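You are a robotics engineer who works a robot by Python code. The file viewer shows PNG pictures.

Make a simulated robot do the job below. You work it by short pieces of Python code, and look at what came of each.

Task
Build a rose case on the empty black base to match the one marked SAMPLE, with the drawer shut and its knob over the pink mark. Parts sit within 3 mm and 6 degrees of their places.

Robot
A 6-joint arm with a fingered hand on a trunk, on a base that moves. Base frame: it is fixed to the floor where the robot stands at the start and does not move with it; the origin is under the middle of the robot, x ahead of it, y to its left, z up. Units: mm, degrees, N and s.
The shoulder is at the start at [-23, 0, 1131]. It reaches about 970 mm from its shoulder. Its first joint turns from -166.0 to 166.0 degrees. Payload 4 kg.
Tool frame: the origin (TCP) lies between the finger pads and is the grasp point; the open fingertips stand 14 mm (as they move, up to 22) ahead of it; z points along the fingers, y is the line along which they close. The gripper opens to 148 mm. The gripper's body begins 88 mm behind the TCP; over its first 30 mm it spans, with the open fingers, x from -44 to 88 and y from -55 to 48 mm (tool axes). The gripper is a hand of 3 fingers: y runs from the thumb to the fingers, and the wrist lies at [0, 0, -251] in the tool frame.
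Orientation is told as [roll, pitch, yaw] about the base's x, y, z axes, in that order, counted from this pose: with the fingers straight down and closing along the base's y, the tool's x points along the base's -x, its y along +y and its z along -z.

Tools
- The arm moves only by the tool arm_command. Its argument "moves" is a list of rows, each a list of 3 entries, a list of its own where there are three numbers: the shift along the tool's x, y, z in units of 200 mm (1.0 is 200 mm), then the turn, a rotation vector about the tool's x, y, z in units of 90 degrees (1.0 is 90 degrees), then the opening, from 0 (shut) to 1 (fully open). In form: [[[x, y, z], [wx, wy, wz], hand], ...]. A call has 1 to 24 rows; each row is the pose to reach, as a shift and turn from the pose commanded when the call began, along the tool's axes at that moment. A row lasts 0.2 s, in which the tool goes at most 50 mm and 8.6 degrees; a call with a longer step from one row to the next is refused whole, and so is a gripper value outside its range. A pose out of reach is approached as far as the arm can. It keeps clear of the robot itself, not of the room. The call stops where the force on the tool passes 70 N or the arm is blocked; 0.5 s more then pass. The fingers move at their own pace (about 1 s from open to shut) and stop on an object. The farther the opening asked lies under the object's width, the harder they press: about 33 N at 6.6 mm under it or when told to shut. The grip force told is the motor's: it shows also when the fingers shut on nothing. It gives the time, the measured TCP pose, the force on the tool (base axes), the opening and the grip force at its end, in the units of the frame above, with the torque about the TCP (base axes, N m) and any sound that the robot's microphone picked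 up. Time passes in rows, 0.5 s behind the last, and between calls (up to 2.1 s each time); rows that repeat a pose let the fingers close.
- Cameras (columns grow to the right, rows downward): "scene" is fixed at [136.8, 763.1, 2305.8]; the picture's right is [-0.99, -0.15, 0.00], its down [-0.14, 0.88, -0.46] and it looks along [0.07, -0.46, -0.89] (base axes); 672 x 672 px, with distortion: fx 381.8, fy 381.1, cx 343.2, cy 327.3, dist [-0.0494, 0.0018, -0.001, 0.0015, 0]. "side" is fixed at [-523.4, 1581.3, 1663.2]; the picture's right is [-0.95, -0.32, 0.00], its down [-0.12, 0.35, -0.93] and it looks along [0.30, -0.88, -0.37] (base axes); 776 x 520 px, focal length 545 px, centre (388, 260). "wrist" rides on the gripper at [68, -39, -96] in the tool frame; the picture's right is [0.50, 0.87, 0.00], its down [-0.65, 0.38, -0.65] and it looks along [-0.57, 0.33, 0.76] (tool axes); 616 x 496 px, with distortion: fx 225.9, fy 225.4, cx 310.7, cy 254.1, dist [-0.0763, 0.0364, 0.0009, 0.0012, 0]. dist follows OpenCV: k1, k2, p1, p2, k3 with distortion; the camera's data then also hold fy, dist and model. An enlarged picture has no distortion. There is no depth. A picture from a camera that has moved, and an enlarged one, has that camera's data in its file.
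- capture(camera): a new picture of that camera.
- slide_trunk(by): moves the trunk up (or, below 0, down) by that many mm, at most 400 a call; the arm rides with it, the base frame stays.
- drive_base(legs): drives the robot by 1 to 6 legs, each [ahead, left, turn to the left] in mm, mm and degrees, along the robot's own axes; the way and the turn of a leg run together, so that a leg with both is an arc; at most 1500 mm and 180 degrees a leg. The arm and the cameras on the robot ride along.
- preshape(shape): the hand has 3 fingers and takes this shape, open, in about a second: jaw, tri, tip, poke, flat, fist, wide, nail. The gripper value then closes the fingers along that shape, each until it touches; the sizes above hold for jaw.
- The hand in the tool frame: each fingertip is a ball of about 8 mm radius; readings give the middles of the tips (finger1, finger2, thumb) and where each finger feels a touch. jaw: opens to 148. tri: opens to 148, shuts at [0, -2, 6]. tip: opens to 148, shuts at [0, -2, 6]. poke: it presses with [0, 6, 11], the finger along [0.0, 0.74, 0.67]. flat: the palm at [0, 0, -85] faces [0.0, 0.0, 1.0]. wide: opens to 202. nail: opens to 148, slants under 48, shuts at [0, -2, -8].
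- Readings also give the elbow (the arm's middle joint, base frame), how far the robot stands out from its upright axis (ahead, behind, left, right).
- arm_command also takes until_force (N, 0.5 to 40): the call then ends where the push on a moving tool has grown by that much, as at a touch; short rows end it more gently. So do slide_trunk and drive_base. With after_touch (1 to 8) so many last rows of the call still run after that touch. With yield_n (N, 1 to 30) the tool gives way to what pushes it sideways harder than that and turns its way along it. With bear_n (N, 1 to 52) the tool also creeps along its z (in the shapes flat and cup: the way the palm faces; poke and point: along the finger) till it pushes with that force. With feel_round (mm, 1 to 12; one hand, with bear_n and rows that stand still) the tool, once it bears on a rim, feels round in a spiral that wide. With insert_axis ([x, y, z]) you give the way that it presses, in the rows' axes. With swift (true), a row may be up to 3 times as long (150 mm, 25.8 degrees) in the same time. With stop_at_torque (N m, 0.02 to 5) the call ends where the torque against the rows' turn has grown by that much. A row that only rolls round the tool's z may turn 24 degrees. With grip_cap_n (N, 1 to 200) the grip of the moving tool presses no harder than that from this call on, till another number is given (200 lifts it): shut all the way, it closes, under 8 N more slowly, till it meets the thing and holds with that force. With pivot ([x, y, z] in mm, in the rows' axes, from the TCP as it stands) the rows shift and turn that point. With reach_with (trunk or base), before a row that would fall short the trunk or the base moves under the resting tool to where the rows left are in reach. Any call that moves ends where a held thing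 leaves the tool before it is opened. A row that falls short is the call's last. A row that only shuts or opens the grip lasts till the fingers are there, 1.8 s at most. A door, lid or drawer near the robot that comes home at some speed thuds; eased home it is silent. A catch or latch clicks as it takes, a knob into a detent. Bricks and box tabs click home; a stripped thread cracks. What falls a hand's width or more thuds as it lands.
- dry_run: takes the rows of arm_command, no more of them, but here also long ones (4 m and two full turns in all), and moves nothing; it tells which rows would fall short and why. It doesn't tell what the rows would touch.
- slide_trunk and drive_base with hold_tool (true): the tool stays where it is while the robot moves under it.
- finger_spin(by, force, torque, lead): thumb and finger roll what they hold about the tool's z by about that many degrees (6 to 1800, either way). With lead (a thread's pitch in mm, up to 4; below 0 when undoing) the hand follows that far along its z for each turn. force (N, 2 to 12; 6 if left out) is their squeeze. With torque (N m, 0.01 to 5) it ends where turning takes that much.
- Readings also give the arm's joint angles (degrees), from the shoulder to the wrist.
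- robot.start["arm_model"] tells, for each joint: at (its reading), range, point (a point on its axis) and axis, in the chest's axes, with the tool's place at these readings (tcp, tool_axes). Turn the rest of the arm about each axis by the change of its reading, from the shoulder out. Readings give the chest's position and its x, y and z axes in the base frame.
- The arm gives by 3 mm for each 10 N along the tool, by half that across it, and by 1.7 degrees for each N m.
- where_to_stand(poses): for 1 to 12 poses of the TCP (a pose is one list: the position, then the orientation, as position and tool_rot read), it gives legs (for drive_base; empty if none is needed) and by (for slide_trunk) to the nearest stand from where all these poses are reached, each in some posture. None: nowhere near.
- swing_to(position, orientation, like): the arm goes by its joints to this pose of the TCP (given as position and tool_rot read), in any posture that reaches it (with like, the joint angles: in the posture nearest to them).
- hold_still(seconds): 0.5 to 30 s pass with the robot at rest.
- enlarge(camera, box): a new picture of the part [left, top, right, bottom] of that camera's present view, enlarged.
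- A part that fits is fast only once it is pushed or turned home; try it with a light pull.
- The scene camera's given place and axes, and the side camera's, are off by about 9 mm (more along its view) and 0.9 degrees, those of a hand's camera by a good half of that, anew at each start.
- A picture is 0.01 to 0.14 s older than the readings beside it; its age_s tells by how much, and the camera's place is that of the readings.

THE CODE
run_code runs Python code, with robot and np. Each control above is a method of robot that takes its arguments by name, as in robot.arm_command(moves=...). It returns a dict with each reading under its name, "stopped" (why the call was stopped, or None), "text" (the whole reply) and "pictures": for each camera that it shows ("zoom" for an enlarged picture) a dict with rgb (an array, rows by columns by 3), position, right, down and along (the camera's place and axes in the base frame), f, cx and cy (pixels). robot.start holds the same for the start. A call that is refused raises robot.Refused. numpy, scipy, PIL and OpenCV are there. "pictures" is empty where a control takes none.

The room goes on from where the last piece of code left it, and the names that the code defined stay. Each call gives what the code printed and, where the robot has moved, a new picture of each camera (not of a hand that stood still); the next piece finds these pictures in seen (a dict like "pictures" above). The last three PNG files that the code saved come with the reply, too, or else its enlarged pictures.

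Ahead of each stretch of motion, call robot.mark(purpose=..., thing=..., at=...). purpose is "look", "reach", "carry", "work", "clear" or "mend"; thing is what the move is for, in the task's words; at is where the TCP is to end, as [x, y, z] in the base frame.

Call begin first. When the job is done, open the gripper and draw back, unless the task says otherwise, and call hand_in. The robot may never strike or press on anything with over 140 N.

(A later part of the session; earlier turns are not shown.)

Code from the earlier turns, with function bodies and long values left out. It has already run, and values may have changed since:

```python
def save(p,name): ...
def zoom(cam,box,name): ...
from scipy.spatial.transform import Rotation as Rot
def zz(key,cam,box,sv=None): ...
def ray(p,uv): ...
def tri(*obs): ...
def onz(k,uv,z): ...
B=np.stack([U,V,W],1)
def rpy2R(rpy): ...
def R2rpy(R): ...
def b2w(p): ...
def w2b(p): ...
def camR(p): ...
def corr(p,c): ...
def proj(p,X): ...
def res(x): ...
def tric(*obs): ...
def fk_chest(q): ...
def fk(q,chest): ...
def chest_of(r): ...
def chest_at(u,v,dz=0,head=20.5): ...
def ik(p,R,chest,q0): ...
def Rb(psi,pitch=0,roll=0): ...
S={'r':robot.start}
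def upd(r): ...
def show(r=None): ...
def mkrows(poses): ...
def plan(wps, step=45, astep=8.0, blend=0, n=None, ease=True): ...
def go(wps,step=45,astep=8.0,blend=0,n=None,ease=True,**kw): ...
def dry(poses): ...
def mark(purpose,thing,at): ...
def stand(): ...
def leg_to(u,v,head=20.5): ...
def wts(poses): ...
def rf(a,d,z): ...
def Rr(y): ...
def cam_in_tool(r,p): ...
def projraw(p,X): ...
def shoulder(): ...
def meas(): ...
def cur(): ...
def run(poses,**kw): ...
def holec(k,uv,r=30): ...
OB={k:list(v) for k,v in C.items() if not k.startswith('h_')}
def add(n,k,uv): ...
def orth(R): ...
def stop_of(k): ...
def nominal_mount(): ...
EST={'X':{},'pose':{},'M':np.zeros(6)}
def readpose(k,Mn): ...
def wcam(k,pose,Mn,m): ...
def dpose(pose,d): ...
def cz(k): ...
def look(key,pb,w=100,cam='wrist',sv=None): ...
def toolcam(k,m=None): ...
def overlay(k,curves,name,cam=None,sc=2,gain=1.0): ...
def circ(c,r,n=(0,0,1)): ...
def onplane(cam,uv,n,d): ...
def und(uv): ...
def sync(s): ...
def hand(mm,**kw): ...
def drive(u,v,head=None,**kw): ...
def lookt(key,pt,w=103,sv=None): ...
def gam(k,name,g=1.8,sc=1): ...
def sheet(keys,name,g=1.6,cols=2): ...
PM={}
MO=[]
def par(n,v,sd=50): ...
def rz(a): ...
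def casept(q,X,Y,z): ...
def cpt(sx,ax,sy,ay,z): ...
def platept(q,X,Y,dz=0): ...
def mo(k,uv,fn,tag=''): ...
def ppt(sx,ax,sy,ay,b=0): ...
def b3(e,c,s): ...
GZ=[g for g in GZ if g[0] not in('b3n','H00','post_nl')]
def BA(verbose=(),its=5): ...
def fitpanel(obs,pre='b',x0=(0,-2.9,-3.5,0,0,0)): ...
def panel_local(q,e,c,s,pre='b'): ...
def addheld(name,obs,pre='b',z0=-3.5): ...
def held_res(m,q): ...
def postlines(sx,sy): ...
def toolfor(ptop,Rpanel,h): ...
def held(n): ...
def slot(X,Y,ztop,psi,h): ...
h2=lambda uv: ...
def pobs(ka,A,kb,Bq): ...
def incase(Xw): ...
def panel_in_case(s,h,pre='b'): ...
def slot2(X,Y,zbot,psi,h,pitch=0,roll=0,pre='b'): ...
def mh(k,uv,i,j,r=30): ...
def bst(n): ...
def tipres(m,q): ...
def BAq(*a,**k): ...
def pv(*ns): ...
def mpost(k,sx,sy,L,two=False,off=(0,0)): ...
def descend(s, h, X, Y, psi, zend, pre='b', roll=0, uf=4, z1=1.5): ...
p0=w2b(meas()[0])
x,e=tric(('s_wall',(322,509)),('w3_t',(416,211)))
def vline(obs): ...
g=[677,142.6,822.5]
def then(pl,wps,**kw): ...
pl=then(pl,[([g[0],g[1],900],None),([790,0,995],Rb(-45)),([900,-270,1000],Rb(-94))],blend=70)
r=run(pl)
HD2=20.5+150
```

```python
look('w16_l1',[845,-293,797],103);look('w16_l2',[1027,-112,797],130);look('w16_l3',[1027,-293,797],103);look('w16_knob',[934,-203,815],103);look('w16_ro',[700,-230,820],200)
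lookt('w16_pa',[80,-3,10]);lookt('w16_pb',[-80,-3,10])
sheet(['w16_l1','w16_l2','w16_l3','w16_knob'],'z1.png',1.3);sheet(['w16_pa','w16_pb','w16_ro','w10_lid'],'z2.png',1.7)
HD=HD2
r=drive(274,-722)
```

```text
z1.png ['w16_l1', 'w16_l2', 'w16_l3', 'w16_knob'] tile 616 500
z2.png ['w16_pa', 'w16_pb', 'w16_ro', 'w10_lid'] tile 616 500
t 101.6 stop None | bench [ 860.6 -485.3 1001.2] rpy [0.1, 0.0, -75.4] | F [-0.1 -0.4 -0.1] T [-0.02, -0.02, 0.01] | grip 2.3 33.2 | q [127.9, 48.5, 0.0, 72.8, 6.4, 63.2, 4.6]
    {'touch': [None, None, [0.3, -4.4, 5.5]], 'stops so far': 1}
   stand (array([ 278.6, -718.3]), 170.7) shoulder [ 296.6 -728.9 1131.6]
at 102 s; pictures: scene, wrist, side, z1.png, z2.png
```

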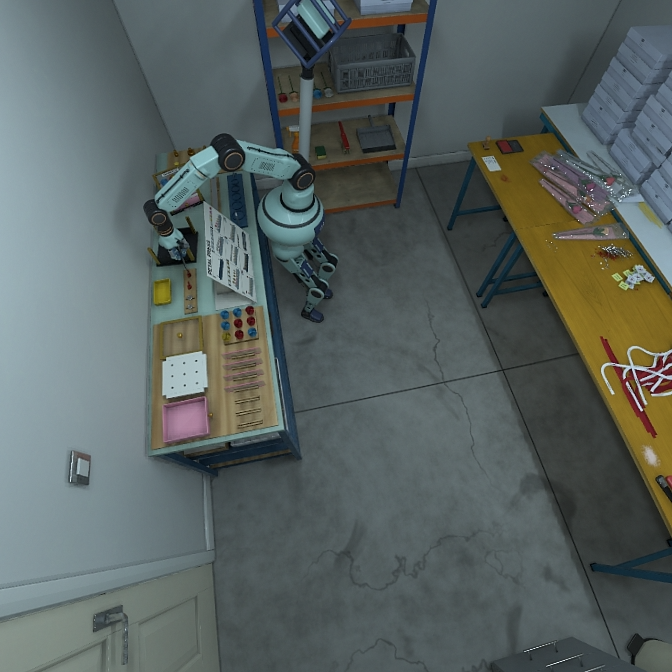

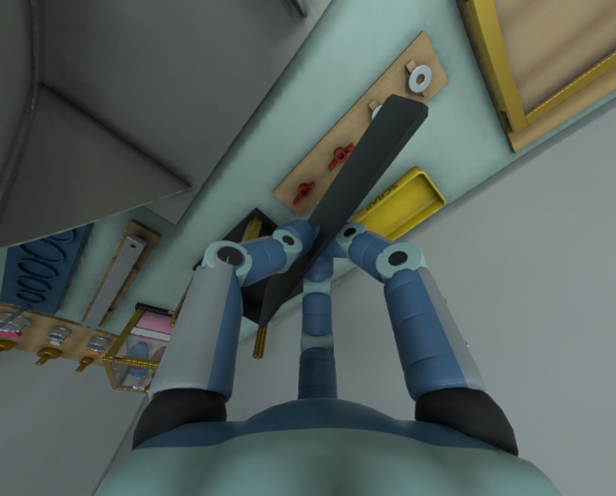

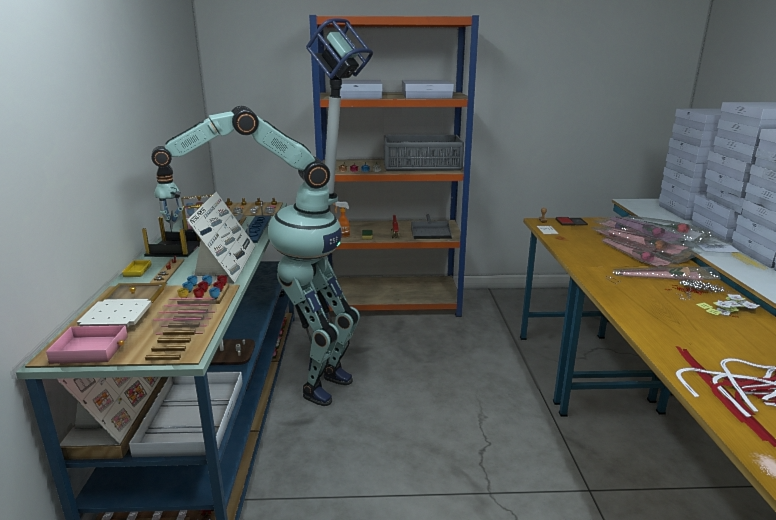

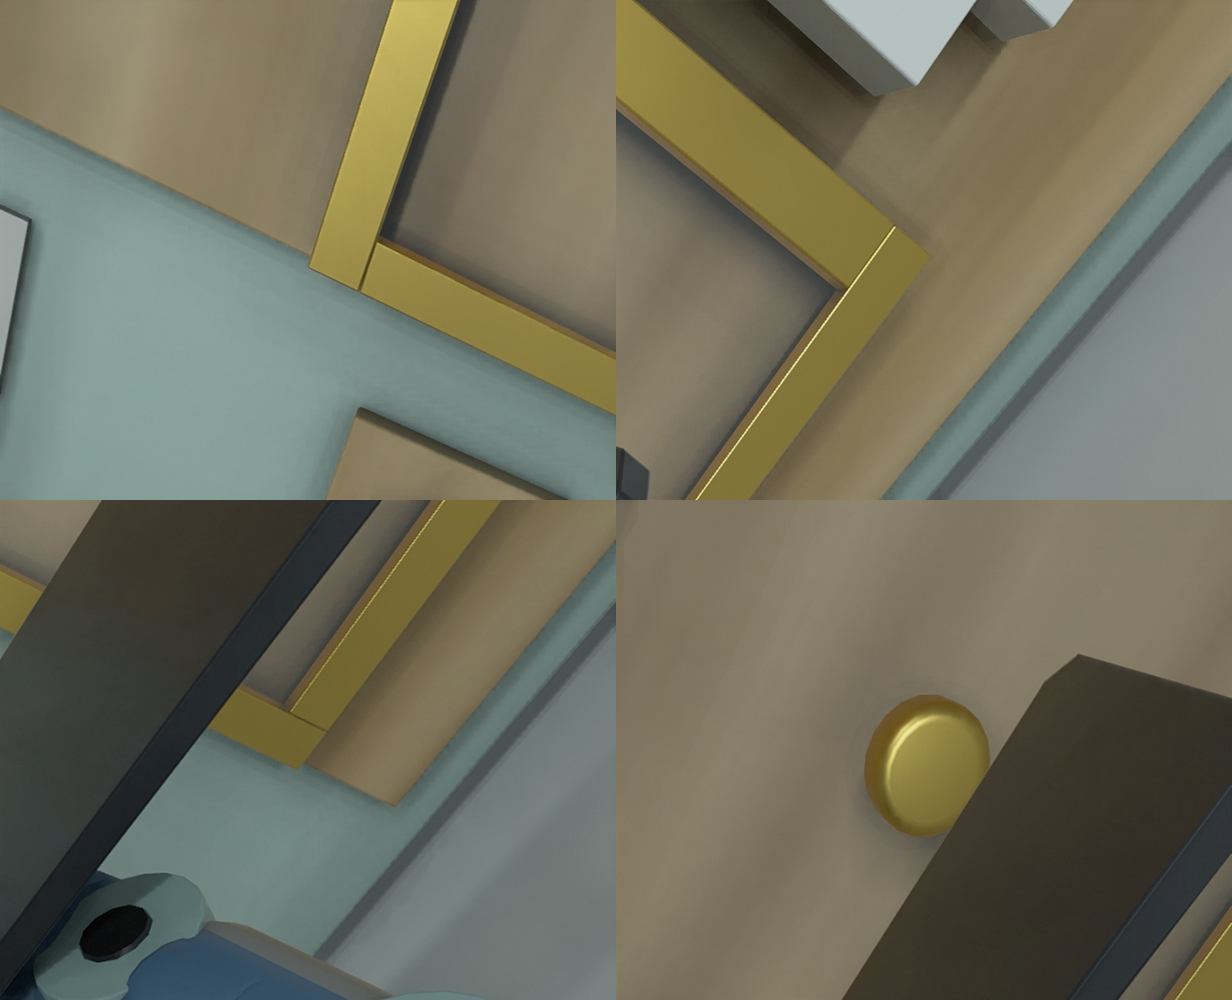

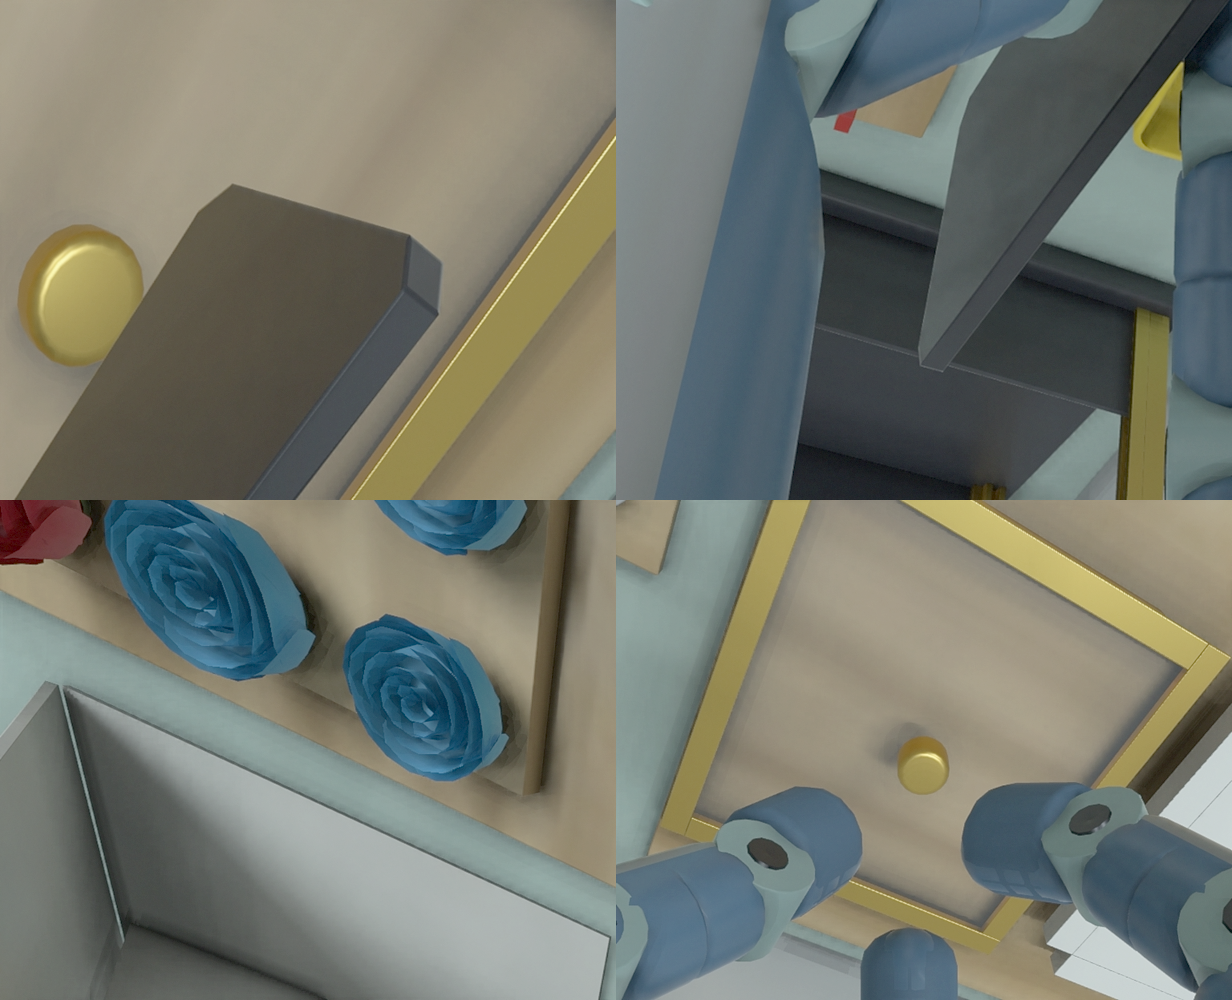

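```python
for n,v in dict(lu=935,lv=-203,lyaw=0,lz=797,lh=92,lk=819).items(): par(n,v)
def lidpt(q,X,Y,z): return B@(rz(q['lyaw'])@[X,Y,0]+[q['lu'],q['lv'],z])
def lc(sx,sy): return lambda q:lidpt(q,sx*q['lh'],sy*q['lh'],q['lz'])
for k,uv,a in [('w16_l1',(308,268),(-1,-1)),('w16_l2',(316,257),(1,1)),('w16_l3',(300,270),(1,-1)),('w10_lid',(45,327),(1,-1)),('w10_lid',(380,451),(1,1)),('w10_lid',(614,157),(-1,1)),('w15_lid',(550,179),(-1,1)),('w15_lid',(351,406),(1,1)),('s_lid',(95,165),(1,-1)),('s_lid',(552,86),(-1,-1)),('s_lid',(90,571),(1,1))]: mo(k,uv,lc(*a),'L')
OB.pop('lid_fl');OB.pop('lid_fr');GZ=[g for g in GZ if g[0]!='lid_fl']
for k,uv in OB.pop('lidknob')+[('w16_knob',(318,270))]: mo(k,uv,lambda q:lidpt(q,0,0,q['lk']),'LK')
mo('w16_l2',(301,85),ppt(1,'phc',-1,'pho'),'PL');mo('w16_l2',(437,27),ppt(1,'pho',-1,'phc'),'PL')
mh('w15_pl',(320,75),0,0,24);mh('w15_pl',(435,140),0,1,24);mh('w15_pl',(540,200),0,2,24);mh('w15_pl',(403,301),1,2,22)
addheld('h16',pobs('w16_pa',[(403,288),(438,315),(409,235),(442,261),(233,184),(197,214)],'w16_pb',[(304,366),(326,371),(303,348),(343,130),(354,97)]),z0=-7)
BAq(its=4);pv('c','z','h16','l')
h=held('h16');gc=(PM['g1']+PM['g2'])/2
def slot3(X,Y,zbot,psi,h,roll=0,pre='b'):
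    Rp=Rb(PM['cyaw']+psi)@Rot.from_euler('x',roll,degrees=True).as_matrix();return toolfor(casept(PM,X,Y,zbot)-Rp@[0,0,PM[pre+'H']],Rp,h)
for ro in (-5,-6,-7):
    a=slot3(gc,0,PM['zt']+35,-90,h,ro);b=slot3(gc,0,PM['zt']+6,-90,h,ro)
    for t in(a,b,(b[0]+[3,0,-12],b[1]),(b[0]+[3,0,-121],b[1])):
        q,e=ik(b2w(t[0]),t[1],chest_of(S['r']),[150,70,0,35,0,70,0]);print(ro,t[0],w2b(t[1][:,2])*100,q,round(e,1))
```

```text
cost 139.9 n 289 M [3.66, -4.3, -1.64, 0.34, -0.28, 0.42] sd [0.41, 0.25, 1.52, 0.03, 0.03, 0.03]
w15 [ 883.7 -266.6  986.3] [-0.12, 0.08, -2.26] d [0.6, 0.09, 0.26, 0.02, -0.04, -0.07]
w16 [ 901.1 -269.9 1000. ] [0.02, 0.14, -94.05] d [-0.19, 0.35, -0.17, 0.06, 0.05, -0.02]
   w0_a board_fr [62. 65.] [-0.9  3.5]
   s_hand tip2 [132. 560.] [ 5.3 -1.5]
   w10_lid L [380. 451.] [-6.5  3. ]
   w15_lid L [351. 406.] [-5.7  2.7]
cu 949.95, cv -719.57, cyaw -4.16, zt 903.39, zb 789.05, zc 900.54, lu 935.36, lv -202.94, lyaw -0.13, lz 796.58, lh 91.91, lk 819.00, h16x 1.74, h16y -1.61, h16z -8.55, h16a 0.49, h16b -0.49, h16c -0.25
-5 [1034.  -727.4  974.4] [  9.6   0.2 -99.5] [150.5  76.8   0.   25.2   3.8  78.8   3.6] 0.0
-5 [1034.  -727.4  945.4] [  9.6   0.2 -99.5] [150.3  77.3   0.   29.    3.8  74.5   3.5] 0.0
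-5 [1037.  -727.4  933.4] [  9.6   0.2 -99.5] [150.3  79.4   0.   26.7   3.8  74.7   3.6] 0.0
-5 [1037.  -727.4  824.4] [  9.6   0.2 -99.5] [149.7  88.4   0.   26.1   4.1  66.4   3.5] 0.0
-6 [1033.4 -727.3  974.4] [ 11.3   0.  -99.4] [150.4  74.1   0.   30.9   3.8  74.8   3.5] 0.0
-6 [1033.4 -727.3  945.4] [ 11.3   0.  -99.4] [150.3  75.    0.   33.8   3.8  71.    3.4] 0.0
-6 [1036.4 -727.3  933.4] [ 11.3   0.  -99.4] [150.2  76.9   0.   32.    3.8  71.    3.4] 0.0
-6 [1036.4 -727.3  824.4] [ 11.3   0.  -99.4] [149.7  85.9   0.   31.4   4.1  62.5   3.3] 0.0
-7 [1032.8 -727.3  974.3] [ 13.1  -0.1 -99.1] [150.4  72.    0.   35.3   3.7  71.6   3.4] 0.0
-7 [1032.8 -727.3  945.3] [ 13.1  -0.1 -99.1] [150.3  73.2   0.   37.6   3.8  68.    3.3] 0.0
-7 [1035.8 -727.3  933.3] [ 13.1  -0.1 -99.1] [150.2  74.9   0.   36.1   3.8  67.8   3.3] 0.0
-7 [1035.8 -727.3  824.3] [ 13.1  -0.1 -99.1] [149.6  83.9   0.   35.6   4.1  59.3   3.2] 0.0
at 102 s; pictures: none, as the robot has not moved
```

```python
a=slot3(gc-0.3,0,PM['zt']+35,-90,h,-6);b=slot3(gc-0.3,0,PM['zt']+6,-90,h,-6)
pl=plan([(a[0]+[-15,10,15],a[1]),a],step=35,blend=10);pl=then(pl,[b],step=7);dry(pl)
r=run(pl)
look('w17_bl',[1040,-644,900],103);look('w17_br',[1030,-809,895],103);look('w17_fr',[860,-799,900],103);lookt('w17_pb',[-80,-3,10]);look('d_17',[1040,-720,1000],90,'side')
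gam('w17_bl','z1.png',1.7,2);gam('w17_pb','z2.png',1.8,2);sheet(['w17_fr','d_17'],'z3.png',1.5)
```

```text
every row is in reach
fingertips at the last pose, as now bent (base frame): [[1226.0, -315.0, 942.0], [1229.0, -323.0, 941.0], [1216.0, -323.0, 939.0]]
t 105.0 stop None | bench [1032.7 -729.2  944.3] rpy [6.3, 0.5, -94.3] | F [-0.2  0.7 -0.8] T [-0.0, 0.02, 0.02] | grip 2.3 33.3 | q [150.4, 75.0, 0.0, 33.9, 3.9, 71.1, 3.1]
    {'touch': [None, None, [-0.6, -3.7, 5.3]], "joints allow a turn about the tool's z of": [170.0, -170.0], 'stops so far': 1}
   meas-cmd [-0.3 -1.9 -1.1] [-0.0, 0.19, 0.06]
z3.png ['w17_fr', 'd_17'] tile 776 520
at 105 s; pictures: scene, wrist, side, z1.png, z2.png, z3.png
```

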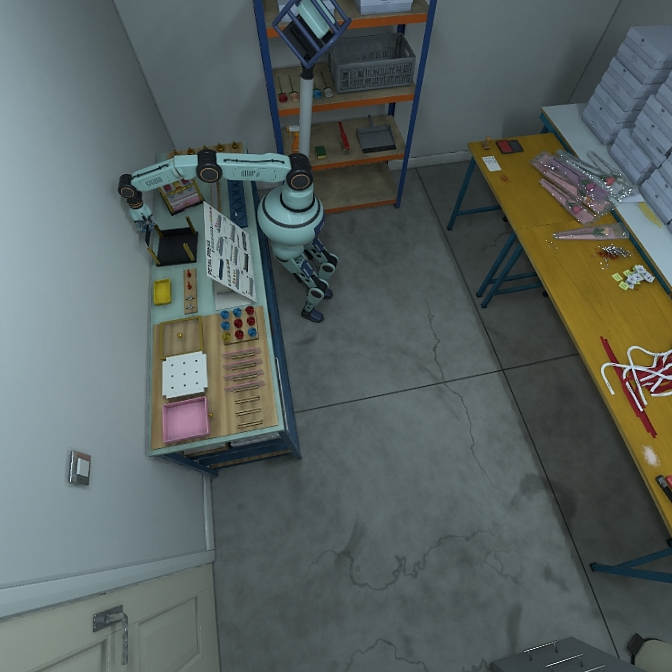

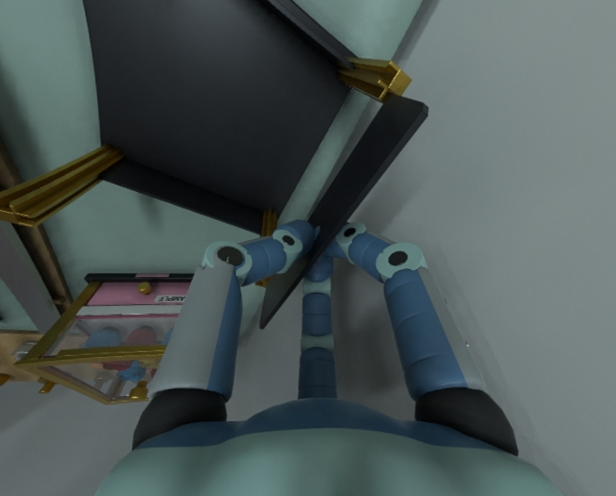

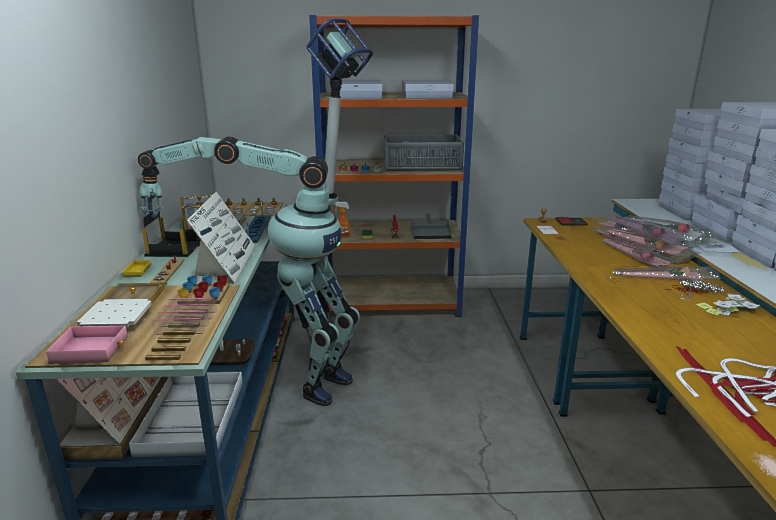

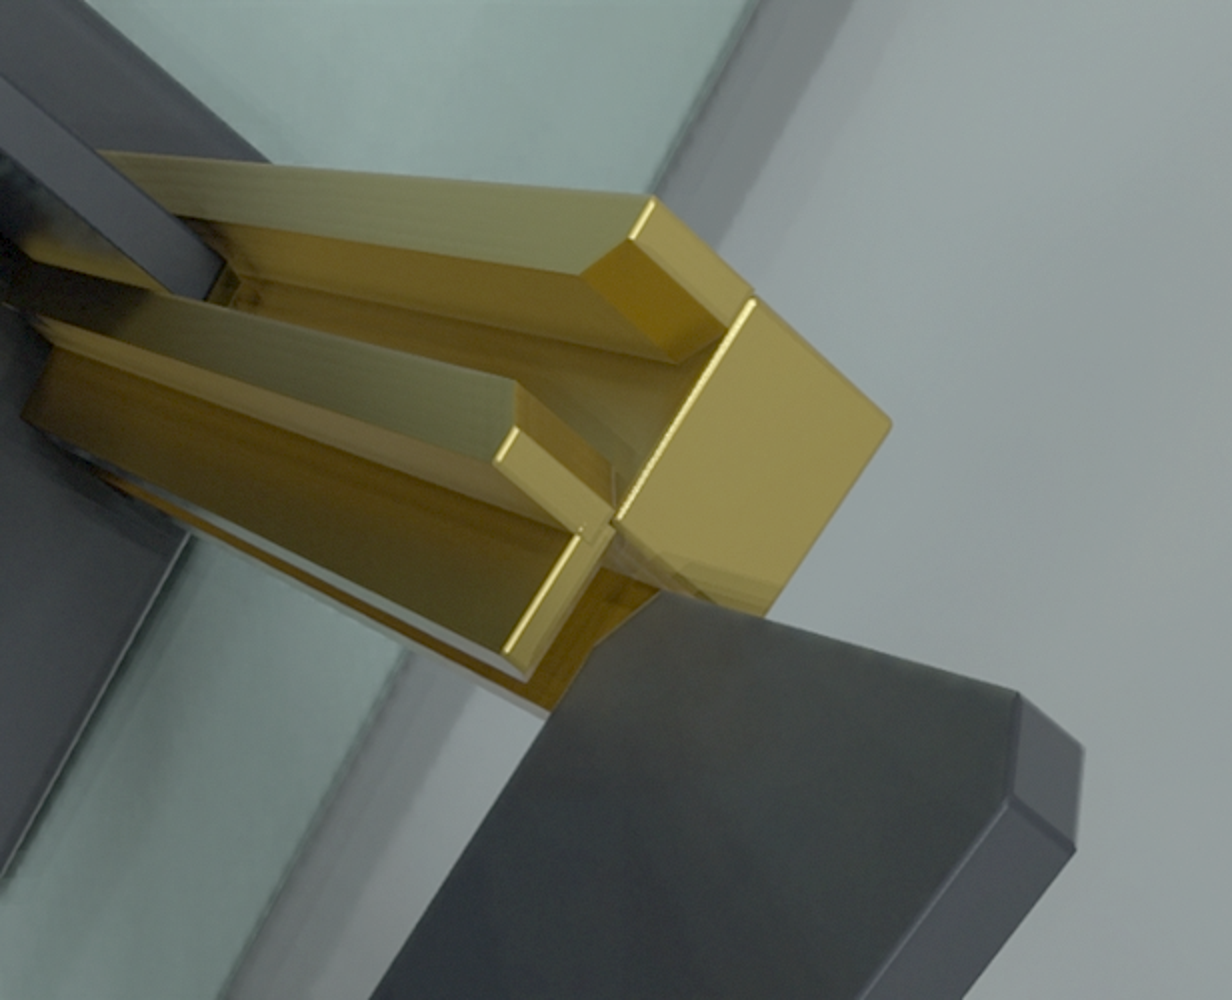

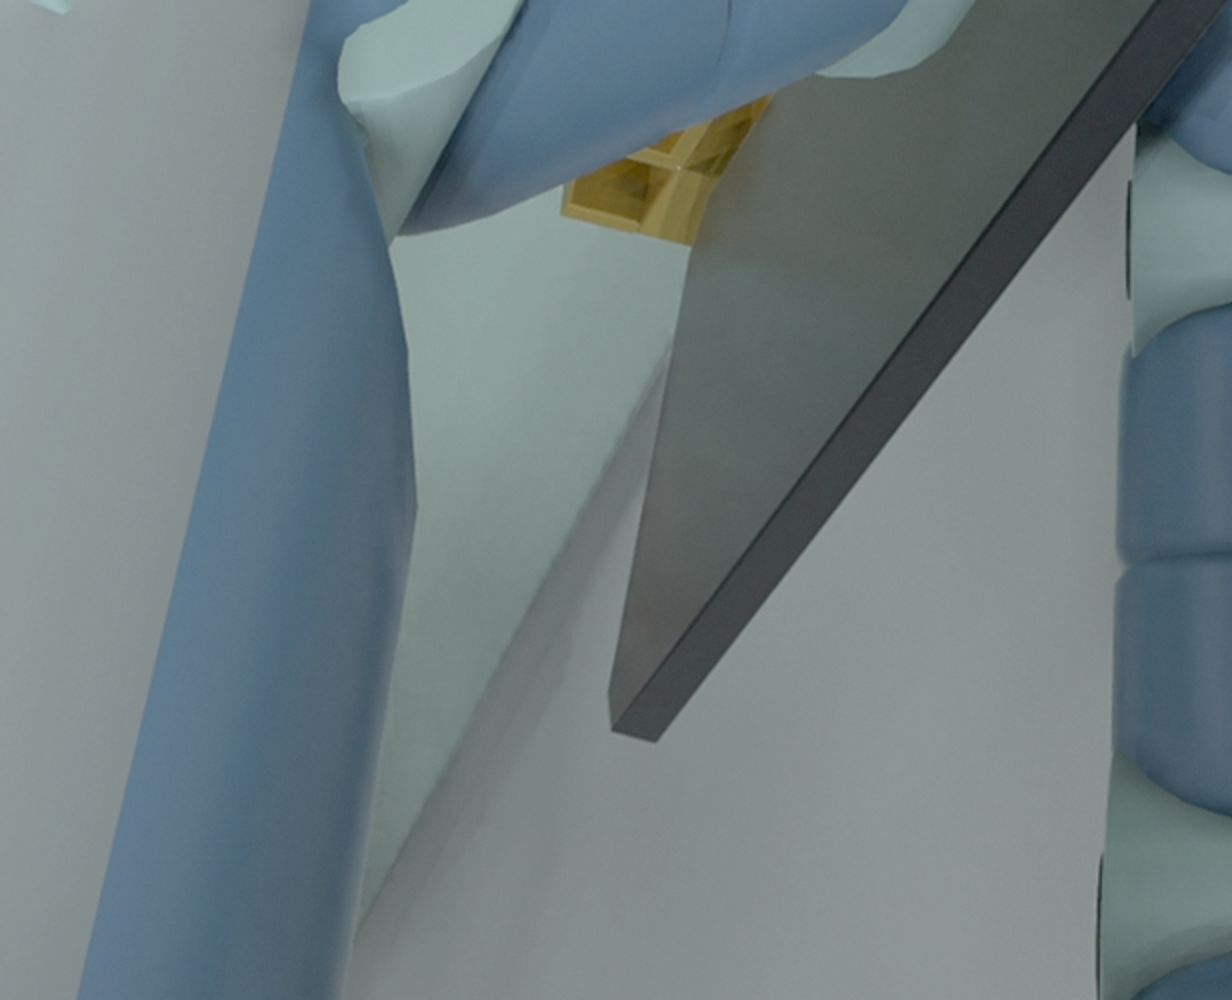

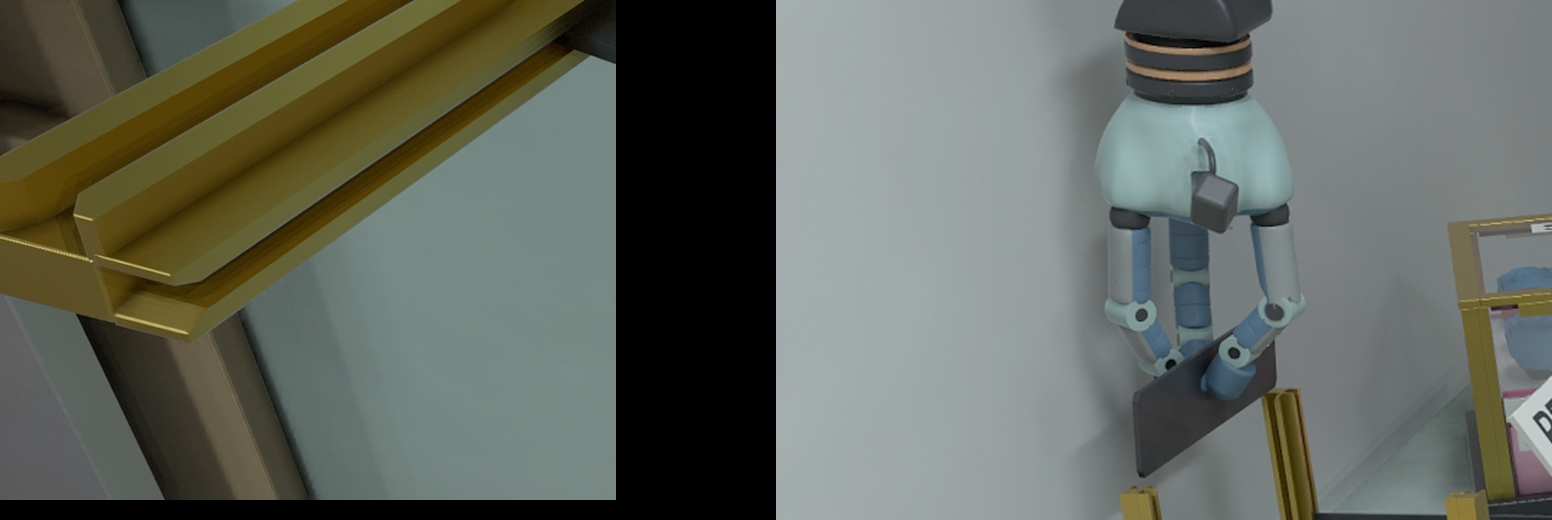

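```python
mpost('w17_bl',1,1,[('af','ao',(653,194)),('ac','ao',(754,293)),('ao','ao',(893,423)),('ac','ac',(613,520)),('af','ai',(493,462)),('ai','af',(502,654)),('af','g2','zc',(581,273)),('af','g1','zc',(513,380)),('ai','af','zb',(22,416))],two=True)
mpost('w17_pb',1,-1,[('af','ao',(561,215))],two=True)
mpost('w17_fr',-1,-1,[('af','ao',(190,342)),('af','ai',(172,274)),('ai','af',(93,218))])
addheld('h17',pobs('w17_bl',[h2(x) for x in[(1010,797),(1076,850),(1017,692),(1085,747),(662,591),(592,648)]],'w17_pb',[h2(x) for x in[(612,731),(656,742),(608,696),(691,252),(706,205)]]),z0=-8)
BAq(['w17_pb','w17_fr'],its=4);pv('c','z','h17');panel_in_case('w17',held('h17'))
```

```text
cost 160.6 n 302 M [3.86, -4.53, -2.07, 0.34, -0.27, 0.41] sd [0.32, 0.22, 1.46, 0.03, 0.03, 0.03]
w16 [ 901.2 -270.2 1000. ] [0.02, 0.12, -94.06] d [-0.02, 0.13, -0.16, 0.05, 0.04, -0.03]
w17 [1032.3 -728.5  944.4] [6.23, 0.53, -94.06] d [-0.85, 0.51, 0.15, -0.02, 0.03, 0.18]
   s_hand tip2 [132. 560.] [ 5.1 -1.2]
   w10_lid L [380. 451.] [-6.5  3. ]
   w15_lid L [351. 406.] [-5.7  2.6]
   w17_pb P [280.2 107.2] [-0.3 -0.3]
   w17_fr P [190. 342.] [1.2 0.2]
   w17_fr P [172. 274.] [-0.4  0.4]
   w17_fr P [ 93. 218.] [-0.2  0.5]
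cu 949.86, cv -719.88, cyaw -4.16, zt 903.71, zb 789.32, zc 900.86, h17x 2.02, h17y -1.61, h17z -8.78, h17a 0.66, h17b -0.57, h17c -0.26
 end 1 [[80.2, 80.5, 948.7], [83.8, 80.5, 912.6], [84.2, 77.9, 908.5]]
 end -1 [[81.1, -81.8, 948.9], [84.6, -81.8, 912.7], [85.0, -79.2, 908.6]]
at 105 s; pictures: none, as the robot has not moved
```

```python
sync('w17');h=held('h17');gc=(PM['g1']+PM['g2'])/2
b=slot3(gc,0,PM['zt']+1.5,-90-0.05,h,-5.6);print(b[0])
r=go([b],n=2)
look('w18_bl',[1040,-644,900],103);look('w18_fr',[860,-799,900],103);lookt('w18_pb',[-80,-3,10])
gam('w18_bl','z1.png',1.7,2);gam('w18_pb','z2.png',1.8,2);gam('w18_fr','z3.png',1.5,1)
```

```text
[1033.6 -727.9  941. ]
t 105.7 stop None | bench [1034.6 -729.   941.8] rpy [6.4, 0.4, -94.7] | F [ 0.4  0.2 -0.9] T [0.03, -0.01, 0.01] | grip 2.3 32.7 | q [150.3, 75.7, 0.0, 32.9, 3.8, 71.3, 3.8]
    {'touch': [None, None, [-0.4, -4.9, 5.2]], "joints allow a turn about the tool's z of": [160.0, -170.0], 'stops so far': 1}
   meas-cmd [ 1.  -1.1  0.8] [-0.21, -0.13, -0.28]
at 106 s; pictures: scene, wrist, side, z1.png, z2.png, z3.png
```

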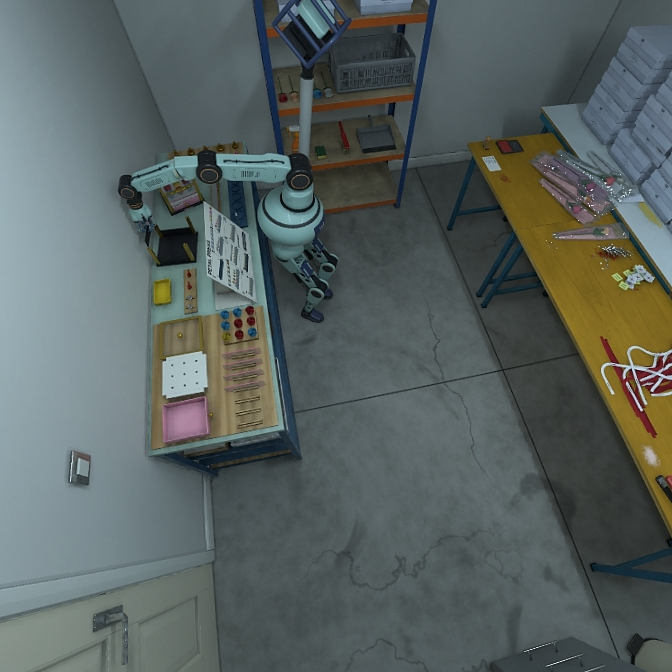

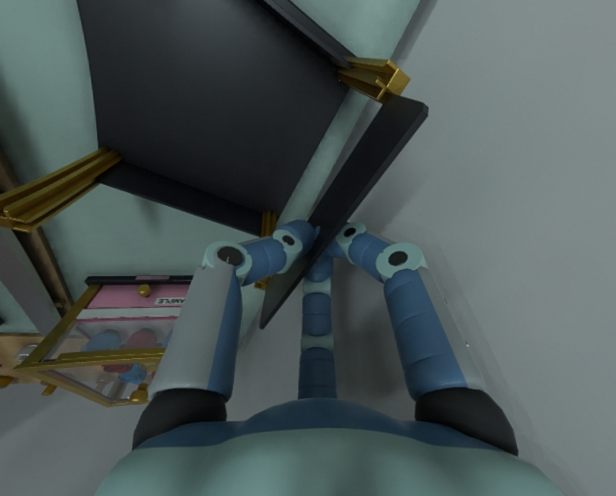

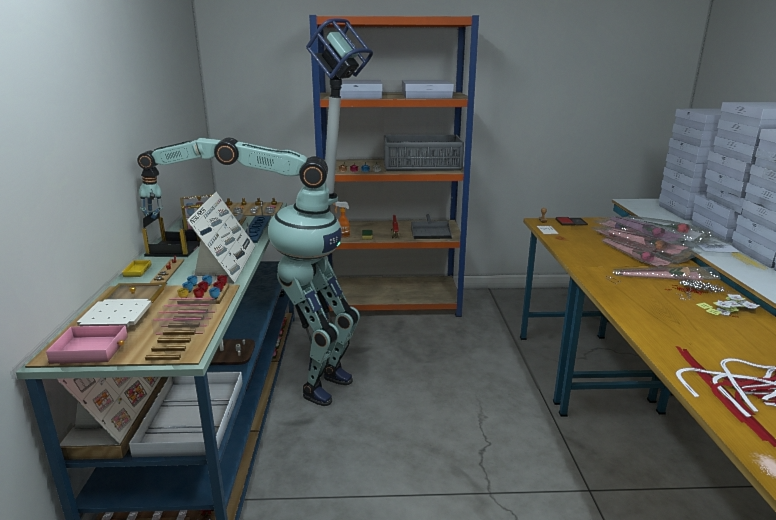

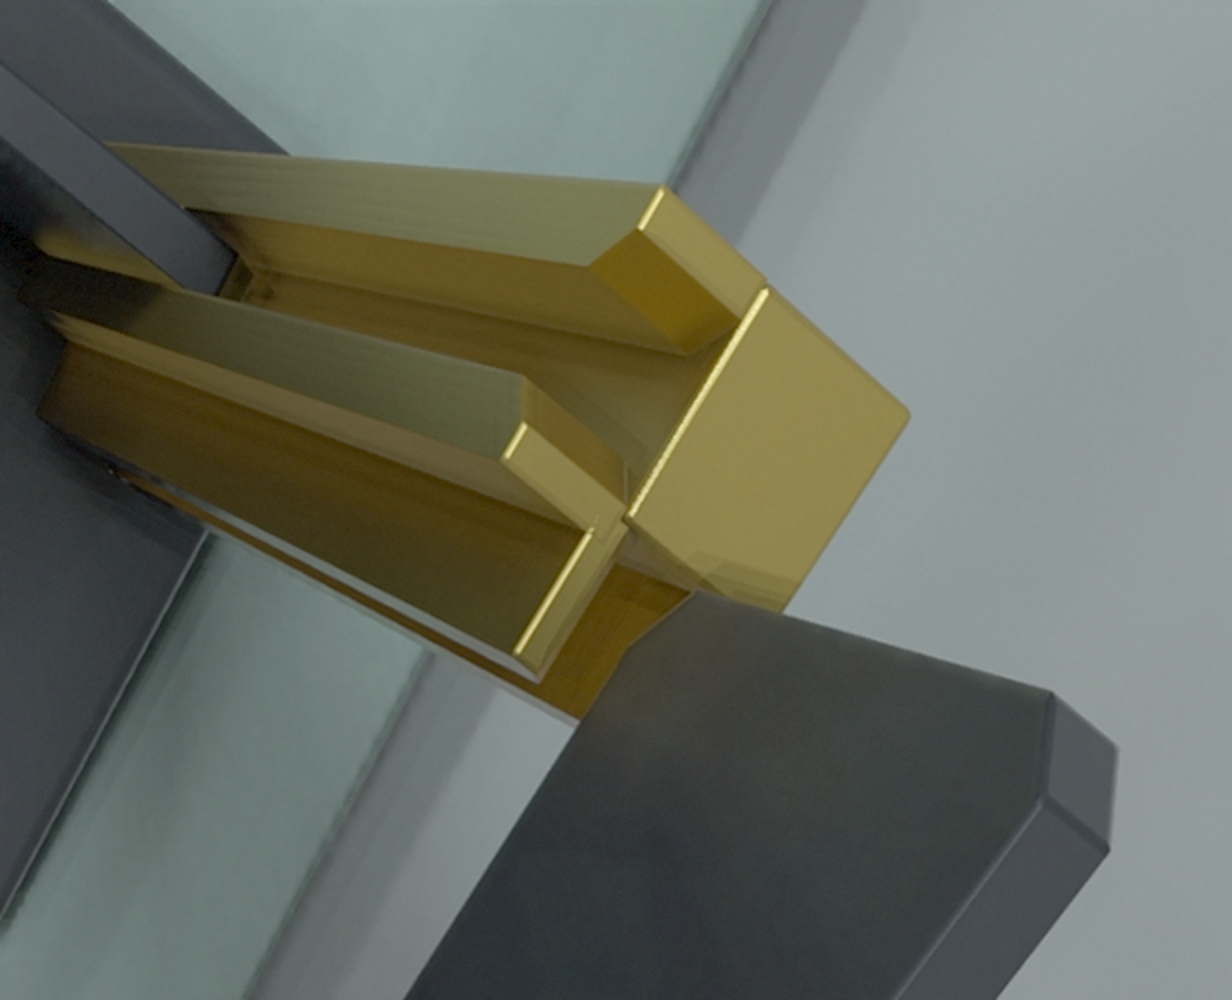

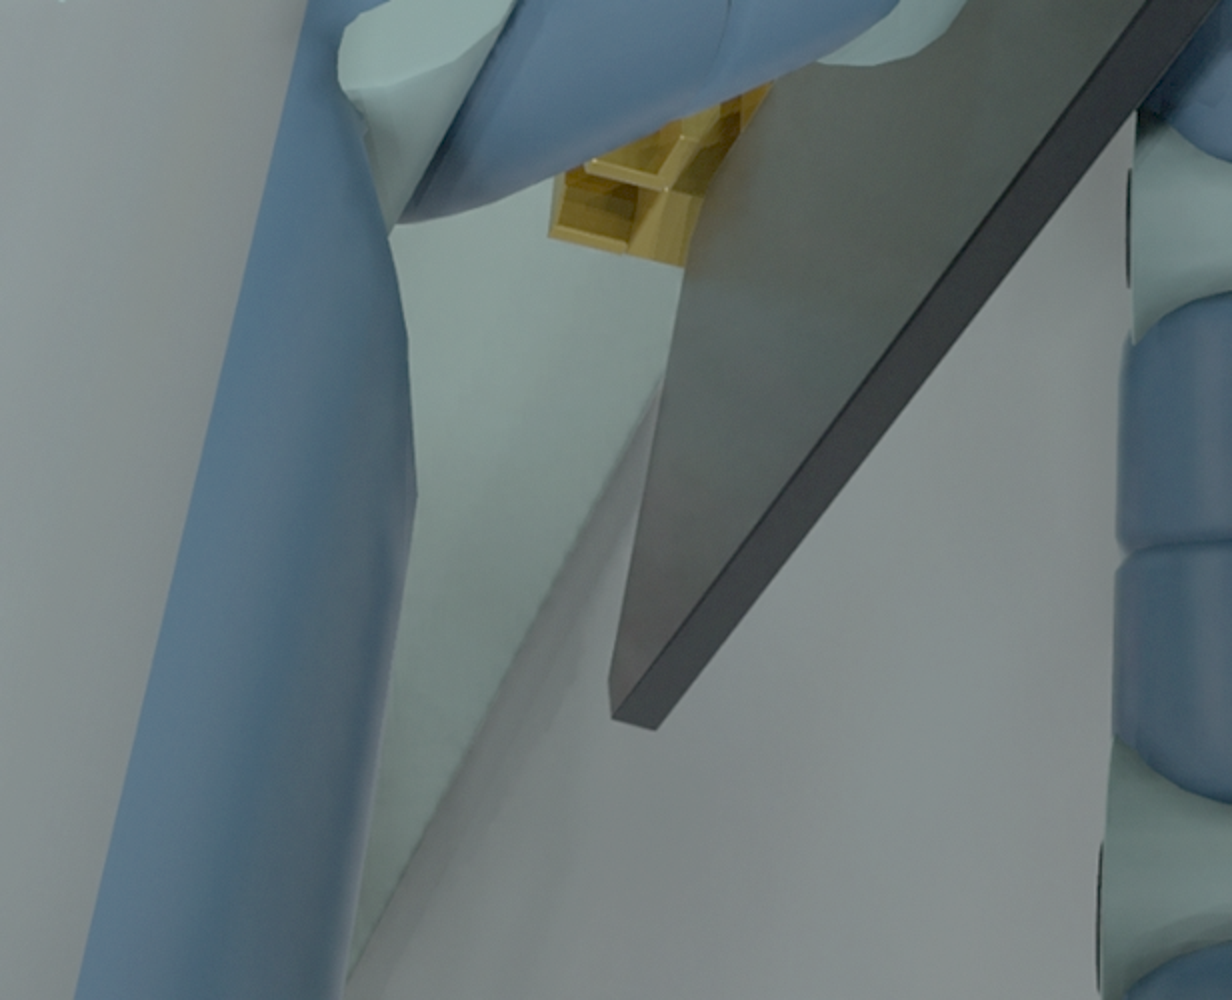

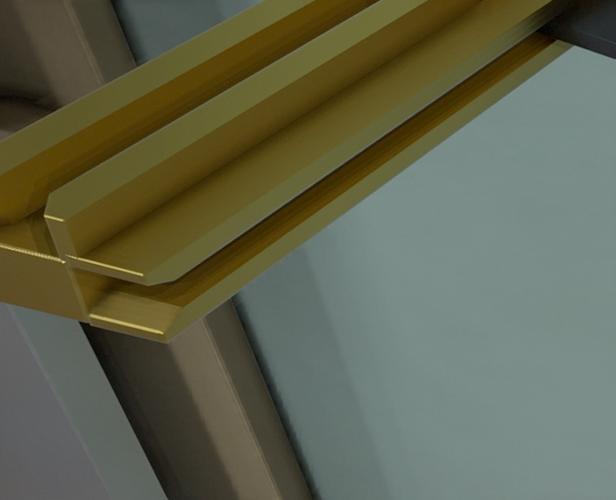

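```python
mpost('w18_bl',1,1,[('af','ao',(664,183)),('ac','ao',(768,283)),('ao','ao',(912,414)),('ac','ac',(626,516)),('af','ai',(500,459)),('ai','af',(512,656)),('af','g2','zc',(590,265)),('af','g1','zc',(523,375)),('ai','af','zb',(37,412))],two=True)
mpost('w18_pb',1,-1,[('af','ao',(547,237))],two=True)
mpost('w18_fr',-1,-1,[('af','ao',(167,344)),('af','ai',(144,275)),('ai','af',(65,220))])
BAq(['w18_pb'],its=3);panel_in_case('w18',held('h17'))
```

```text
cost 166.9 n 315 M [3.85, -4.63, -2.55, 0.34, -0.27, 0.39] sd [0.29, 0.2, 1.44, 0.03, 0.03, 0.03]
w17 [1032.6 -728.6  944.4] [6.23, 0.53, -94.07] d [-0.53, 0.49, 0.16, -0.02, 0.03, 0.18]
w18 [1033.9 -727.9  941.4] [6.3, 0.47, -94.63] d [-0.94, 0.11, -0.07, -0.01, 0.06, 0.08]
   s_hand tip2 [132. 560.] [ 4.4 -1. ]
   w10_lid L [380. 451.] [-6.3  3. ]
   w15_lid L [351. 406.] [-5.6  2.6]
   w18_pb P [273.2 118.2] [ 0.6 -0.2]
 end 1 [[82.4, 81.4, 946.1], [85.9, 81.3, 909.9], [86.3, 78.7, 905.8]]
 end -1 [[81.7, -81.1, 946.4], [85.2, -81.2, 910.2], [85.6, -78.6, 906.1]]
at 106 s; pictures: none, as the robot has not moved
```

```python
sync('w18');p=w2b(EST['pose']['w18'][0]);R=EST['pose']['w18'][1];ex=rz(PM['cyaw'])@[1,0,0]
zb0=905.95
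pl=plan([(p+[0,0,897.5-zb0],R)],n=2,ease=False)
pl=then(pl,[(p+2.2*ex+[0,0,875-zb0],R)],n=5,ease=False)
pl=then(pl,[(p+2.2*ex+[0,0,PM['zb']-3-zb0],R)],n=17,ease=False);print('seat',p[2]+PM['zb']-zb0)
r=run(pl,until_force=5)
```

```text
seat 825.0661305320552
t 111.5 stop stopped in row 24: the force on the tool changed by as much as was asked; the commanded pose now lies on the row's line, as far along as the tool got | bench [1037.3 -729.6  826. ] rpy [6.6, 0.5, -94.7] | F [-1.4  0.3 -0.3] T [-0.0, 0.09, -0.01] | grip 2.8 32.7 | q [149.7, 85.7, 0.0, 31.6, 4.0, 62.4, 3.7]
    {'touch': [None, None, [0.1, -2.7, 5.6]], "joints allow a turn about the tool's z of": [160.0, -170.0], 'stops so far': 1, 'stopped in row 24': "the force on the tool changed by as much as was asked; the commanded pose now lies on the row's line, as far along as the tool got"}
at 111 s; pictures: scene, wrist, side
```

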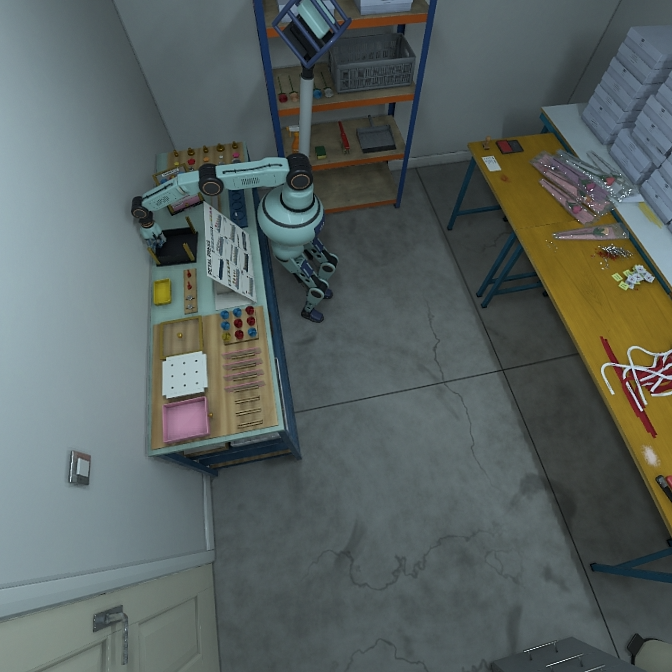

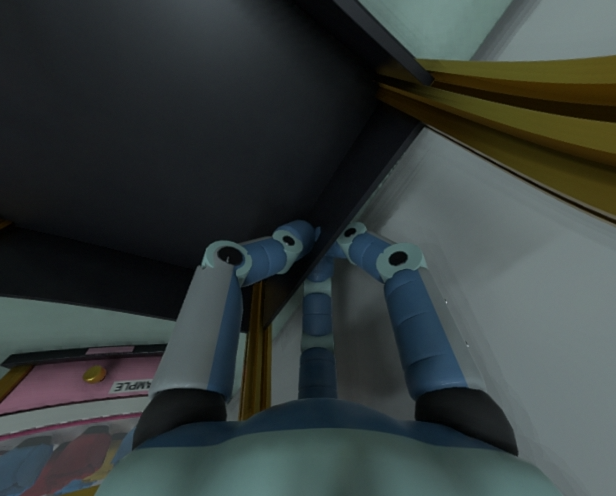

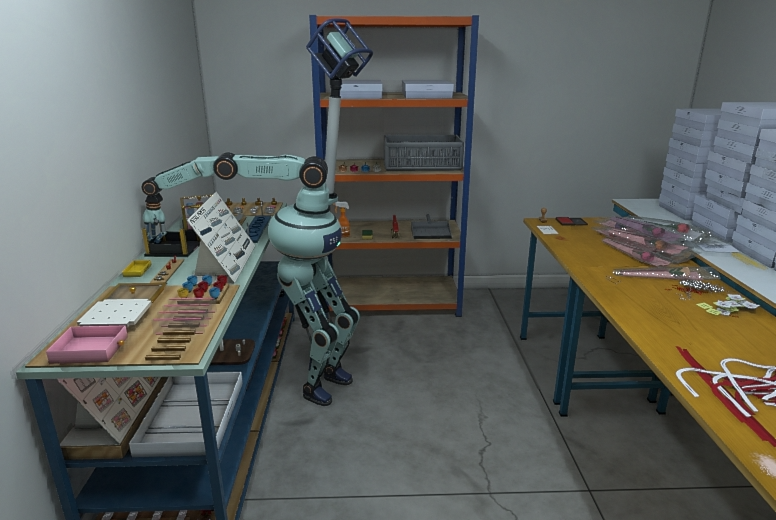

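```python
p0=w2b(meas()[0]);S['cmd']=None
mark('clear','black panel',[880,-690,985])
hand(20)
R=meas()[1]
go([(p0+[-3,0,35],None),(p0+[-25,2,125],None),([880,-690,985],Rb(-90),24)],blend=30)
mark('reach','drawer',[834,165,822])
r=drive(272,-215)
look('s_19',[950,-720,830],64,'scene','z1.png')
for n,v in dict(du=918,dv=180,dyaw=-0.8,dz=826,dL=84.5,dW=73.7,dH=40).items(): par(n,v)
def drpt(q,X,Y,dz=0): return B@(rz(q['dyaw'])@[X,Y,0]+[q['du'],q['dv'],q['dz']+dz])
def dc(sx,sy,b=0): return lambda q:drpt(q,sx*q['dL'],sy*q['dW'],-b*q['dH'])
for n,a in {'dr_nl':(1,1),'dr_nr':(-1,1),'dr_fr':(-1,-1),'dr_fl':(1,-1),'dr_nrb':(-1,1,1),'dr_nlb':(1,1,1)}.items():
    for k,uv in OB.pop(n): mo(k,uv,dc(*a),'D')
GZ=[g for g in GZ if g[0]!='dr_nl'];MO[:]=[m for m in MO if not(m[3]=='L' and m[1][0] in(380,351))]
add('dknob','s_draw',(615,295));add('dknob','d_draw',(477,360));add('dknob','w11_b',(146,390));add('dknob','w10_dr',(550,84))
BAq(['dknob'],its=4);pv('d');print(w2b(EST['X']['dknob']))
```

```text
t 112.6 stop None | bench [1036.4 -728.4  824.5] rpy [6.6, 0.5, -94.7] | F [ 0.4 -0.7 -0.3] T [0.01, 0.02, -0.02] | grip 22.6 0.0 | q [149.7, 85.8, 0.0, 31.6, 4.0, 62.3, 3.7]
    {'mean force': [-0.19, 0.08, 0.84], "joints allow a turn about the tool's z of": [160.0, -170.0], 'stops so far': 1}
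   meas-cmd [-0.8  1.2 -1.5] [0.0, 0.0, 0.0]
t 114.7 stop None | bench [ 879.7 -689.6  981.8] rpy [0.1, 0.0, -90.0] | F [ 0.3 -0.4  0.2] T [-0.03, 0.02, -0.02] | grip 25.2 0.1 | q [146.9, 47.0, 0.0, 82.1, 4.9, 57.1, 0.6]
    {"joints allow a turn about the tool's z of": [170.0, -170.0], 'stops so far': 1}
   meas-cmd [-0.3  0.4 -3.2] [0.0, -0.1, -0.0]
t 119.1 stop None | bench [ 862.7 -186.9  981.9] rpy [-0.1, 0.2, -89.8] | F [0.2 0.6 0.1] T [0.01, -0.03, -0.03] | grip 25.2 0.1 | q [146.8, 47.1, 0.0, 81.9, 4.9, 57.3, 0.6]
    {'stops so far': 1}
   stand (array([ 265.8, -220.6]), 171.1) shoulder [ 279.6 -230.6 1131.3]
cost 168.7 n 317 M [3.82, -4.6, -2.39, 0.34, -0.27, 0.4] sd [0.29, 0.2, 1.42, 0.03, 0.03, 0.03]
w17 [1032.6 -728.6  944.4] [6.23, 0.53, -94.06] d [-0.55, 0.5, 0.17, -0.02, 0.03, 0.18]
w18 [1033.9 -727.9  941.4] [6.3, 0.47, -94.63] d [-0.96, 0.13, -0.06, -0.01, 0.06, 0.08]
   w0_a board_fr [62. 65.] [-0.9  3.6]
   s_hand tip2 [132. 560.] [ 4.6 -1. ]
   s_draw dknob [615. 295.] [ 0.8 -2.3]
   d_draw dknob [477. 360.] [-0.1 -0.4]
   w11_b dknob [146. 390.] [1.1 1.7]
   w10_dr dknob [550.  84.] [ -1.3 -10. ]
   s_draw D [114. 622.] [6.2 0.8]
du 918.09, dv 178.39, dyaw 0.88, dz 826.81, dL 84.36, dW 73.77, dH 40.58
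[816.2 176.9 807.6]
at 119 s; pictures: scene, wrist, side, z1.png
```

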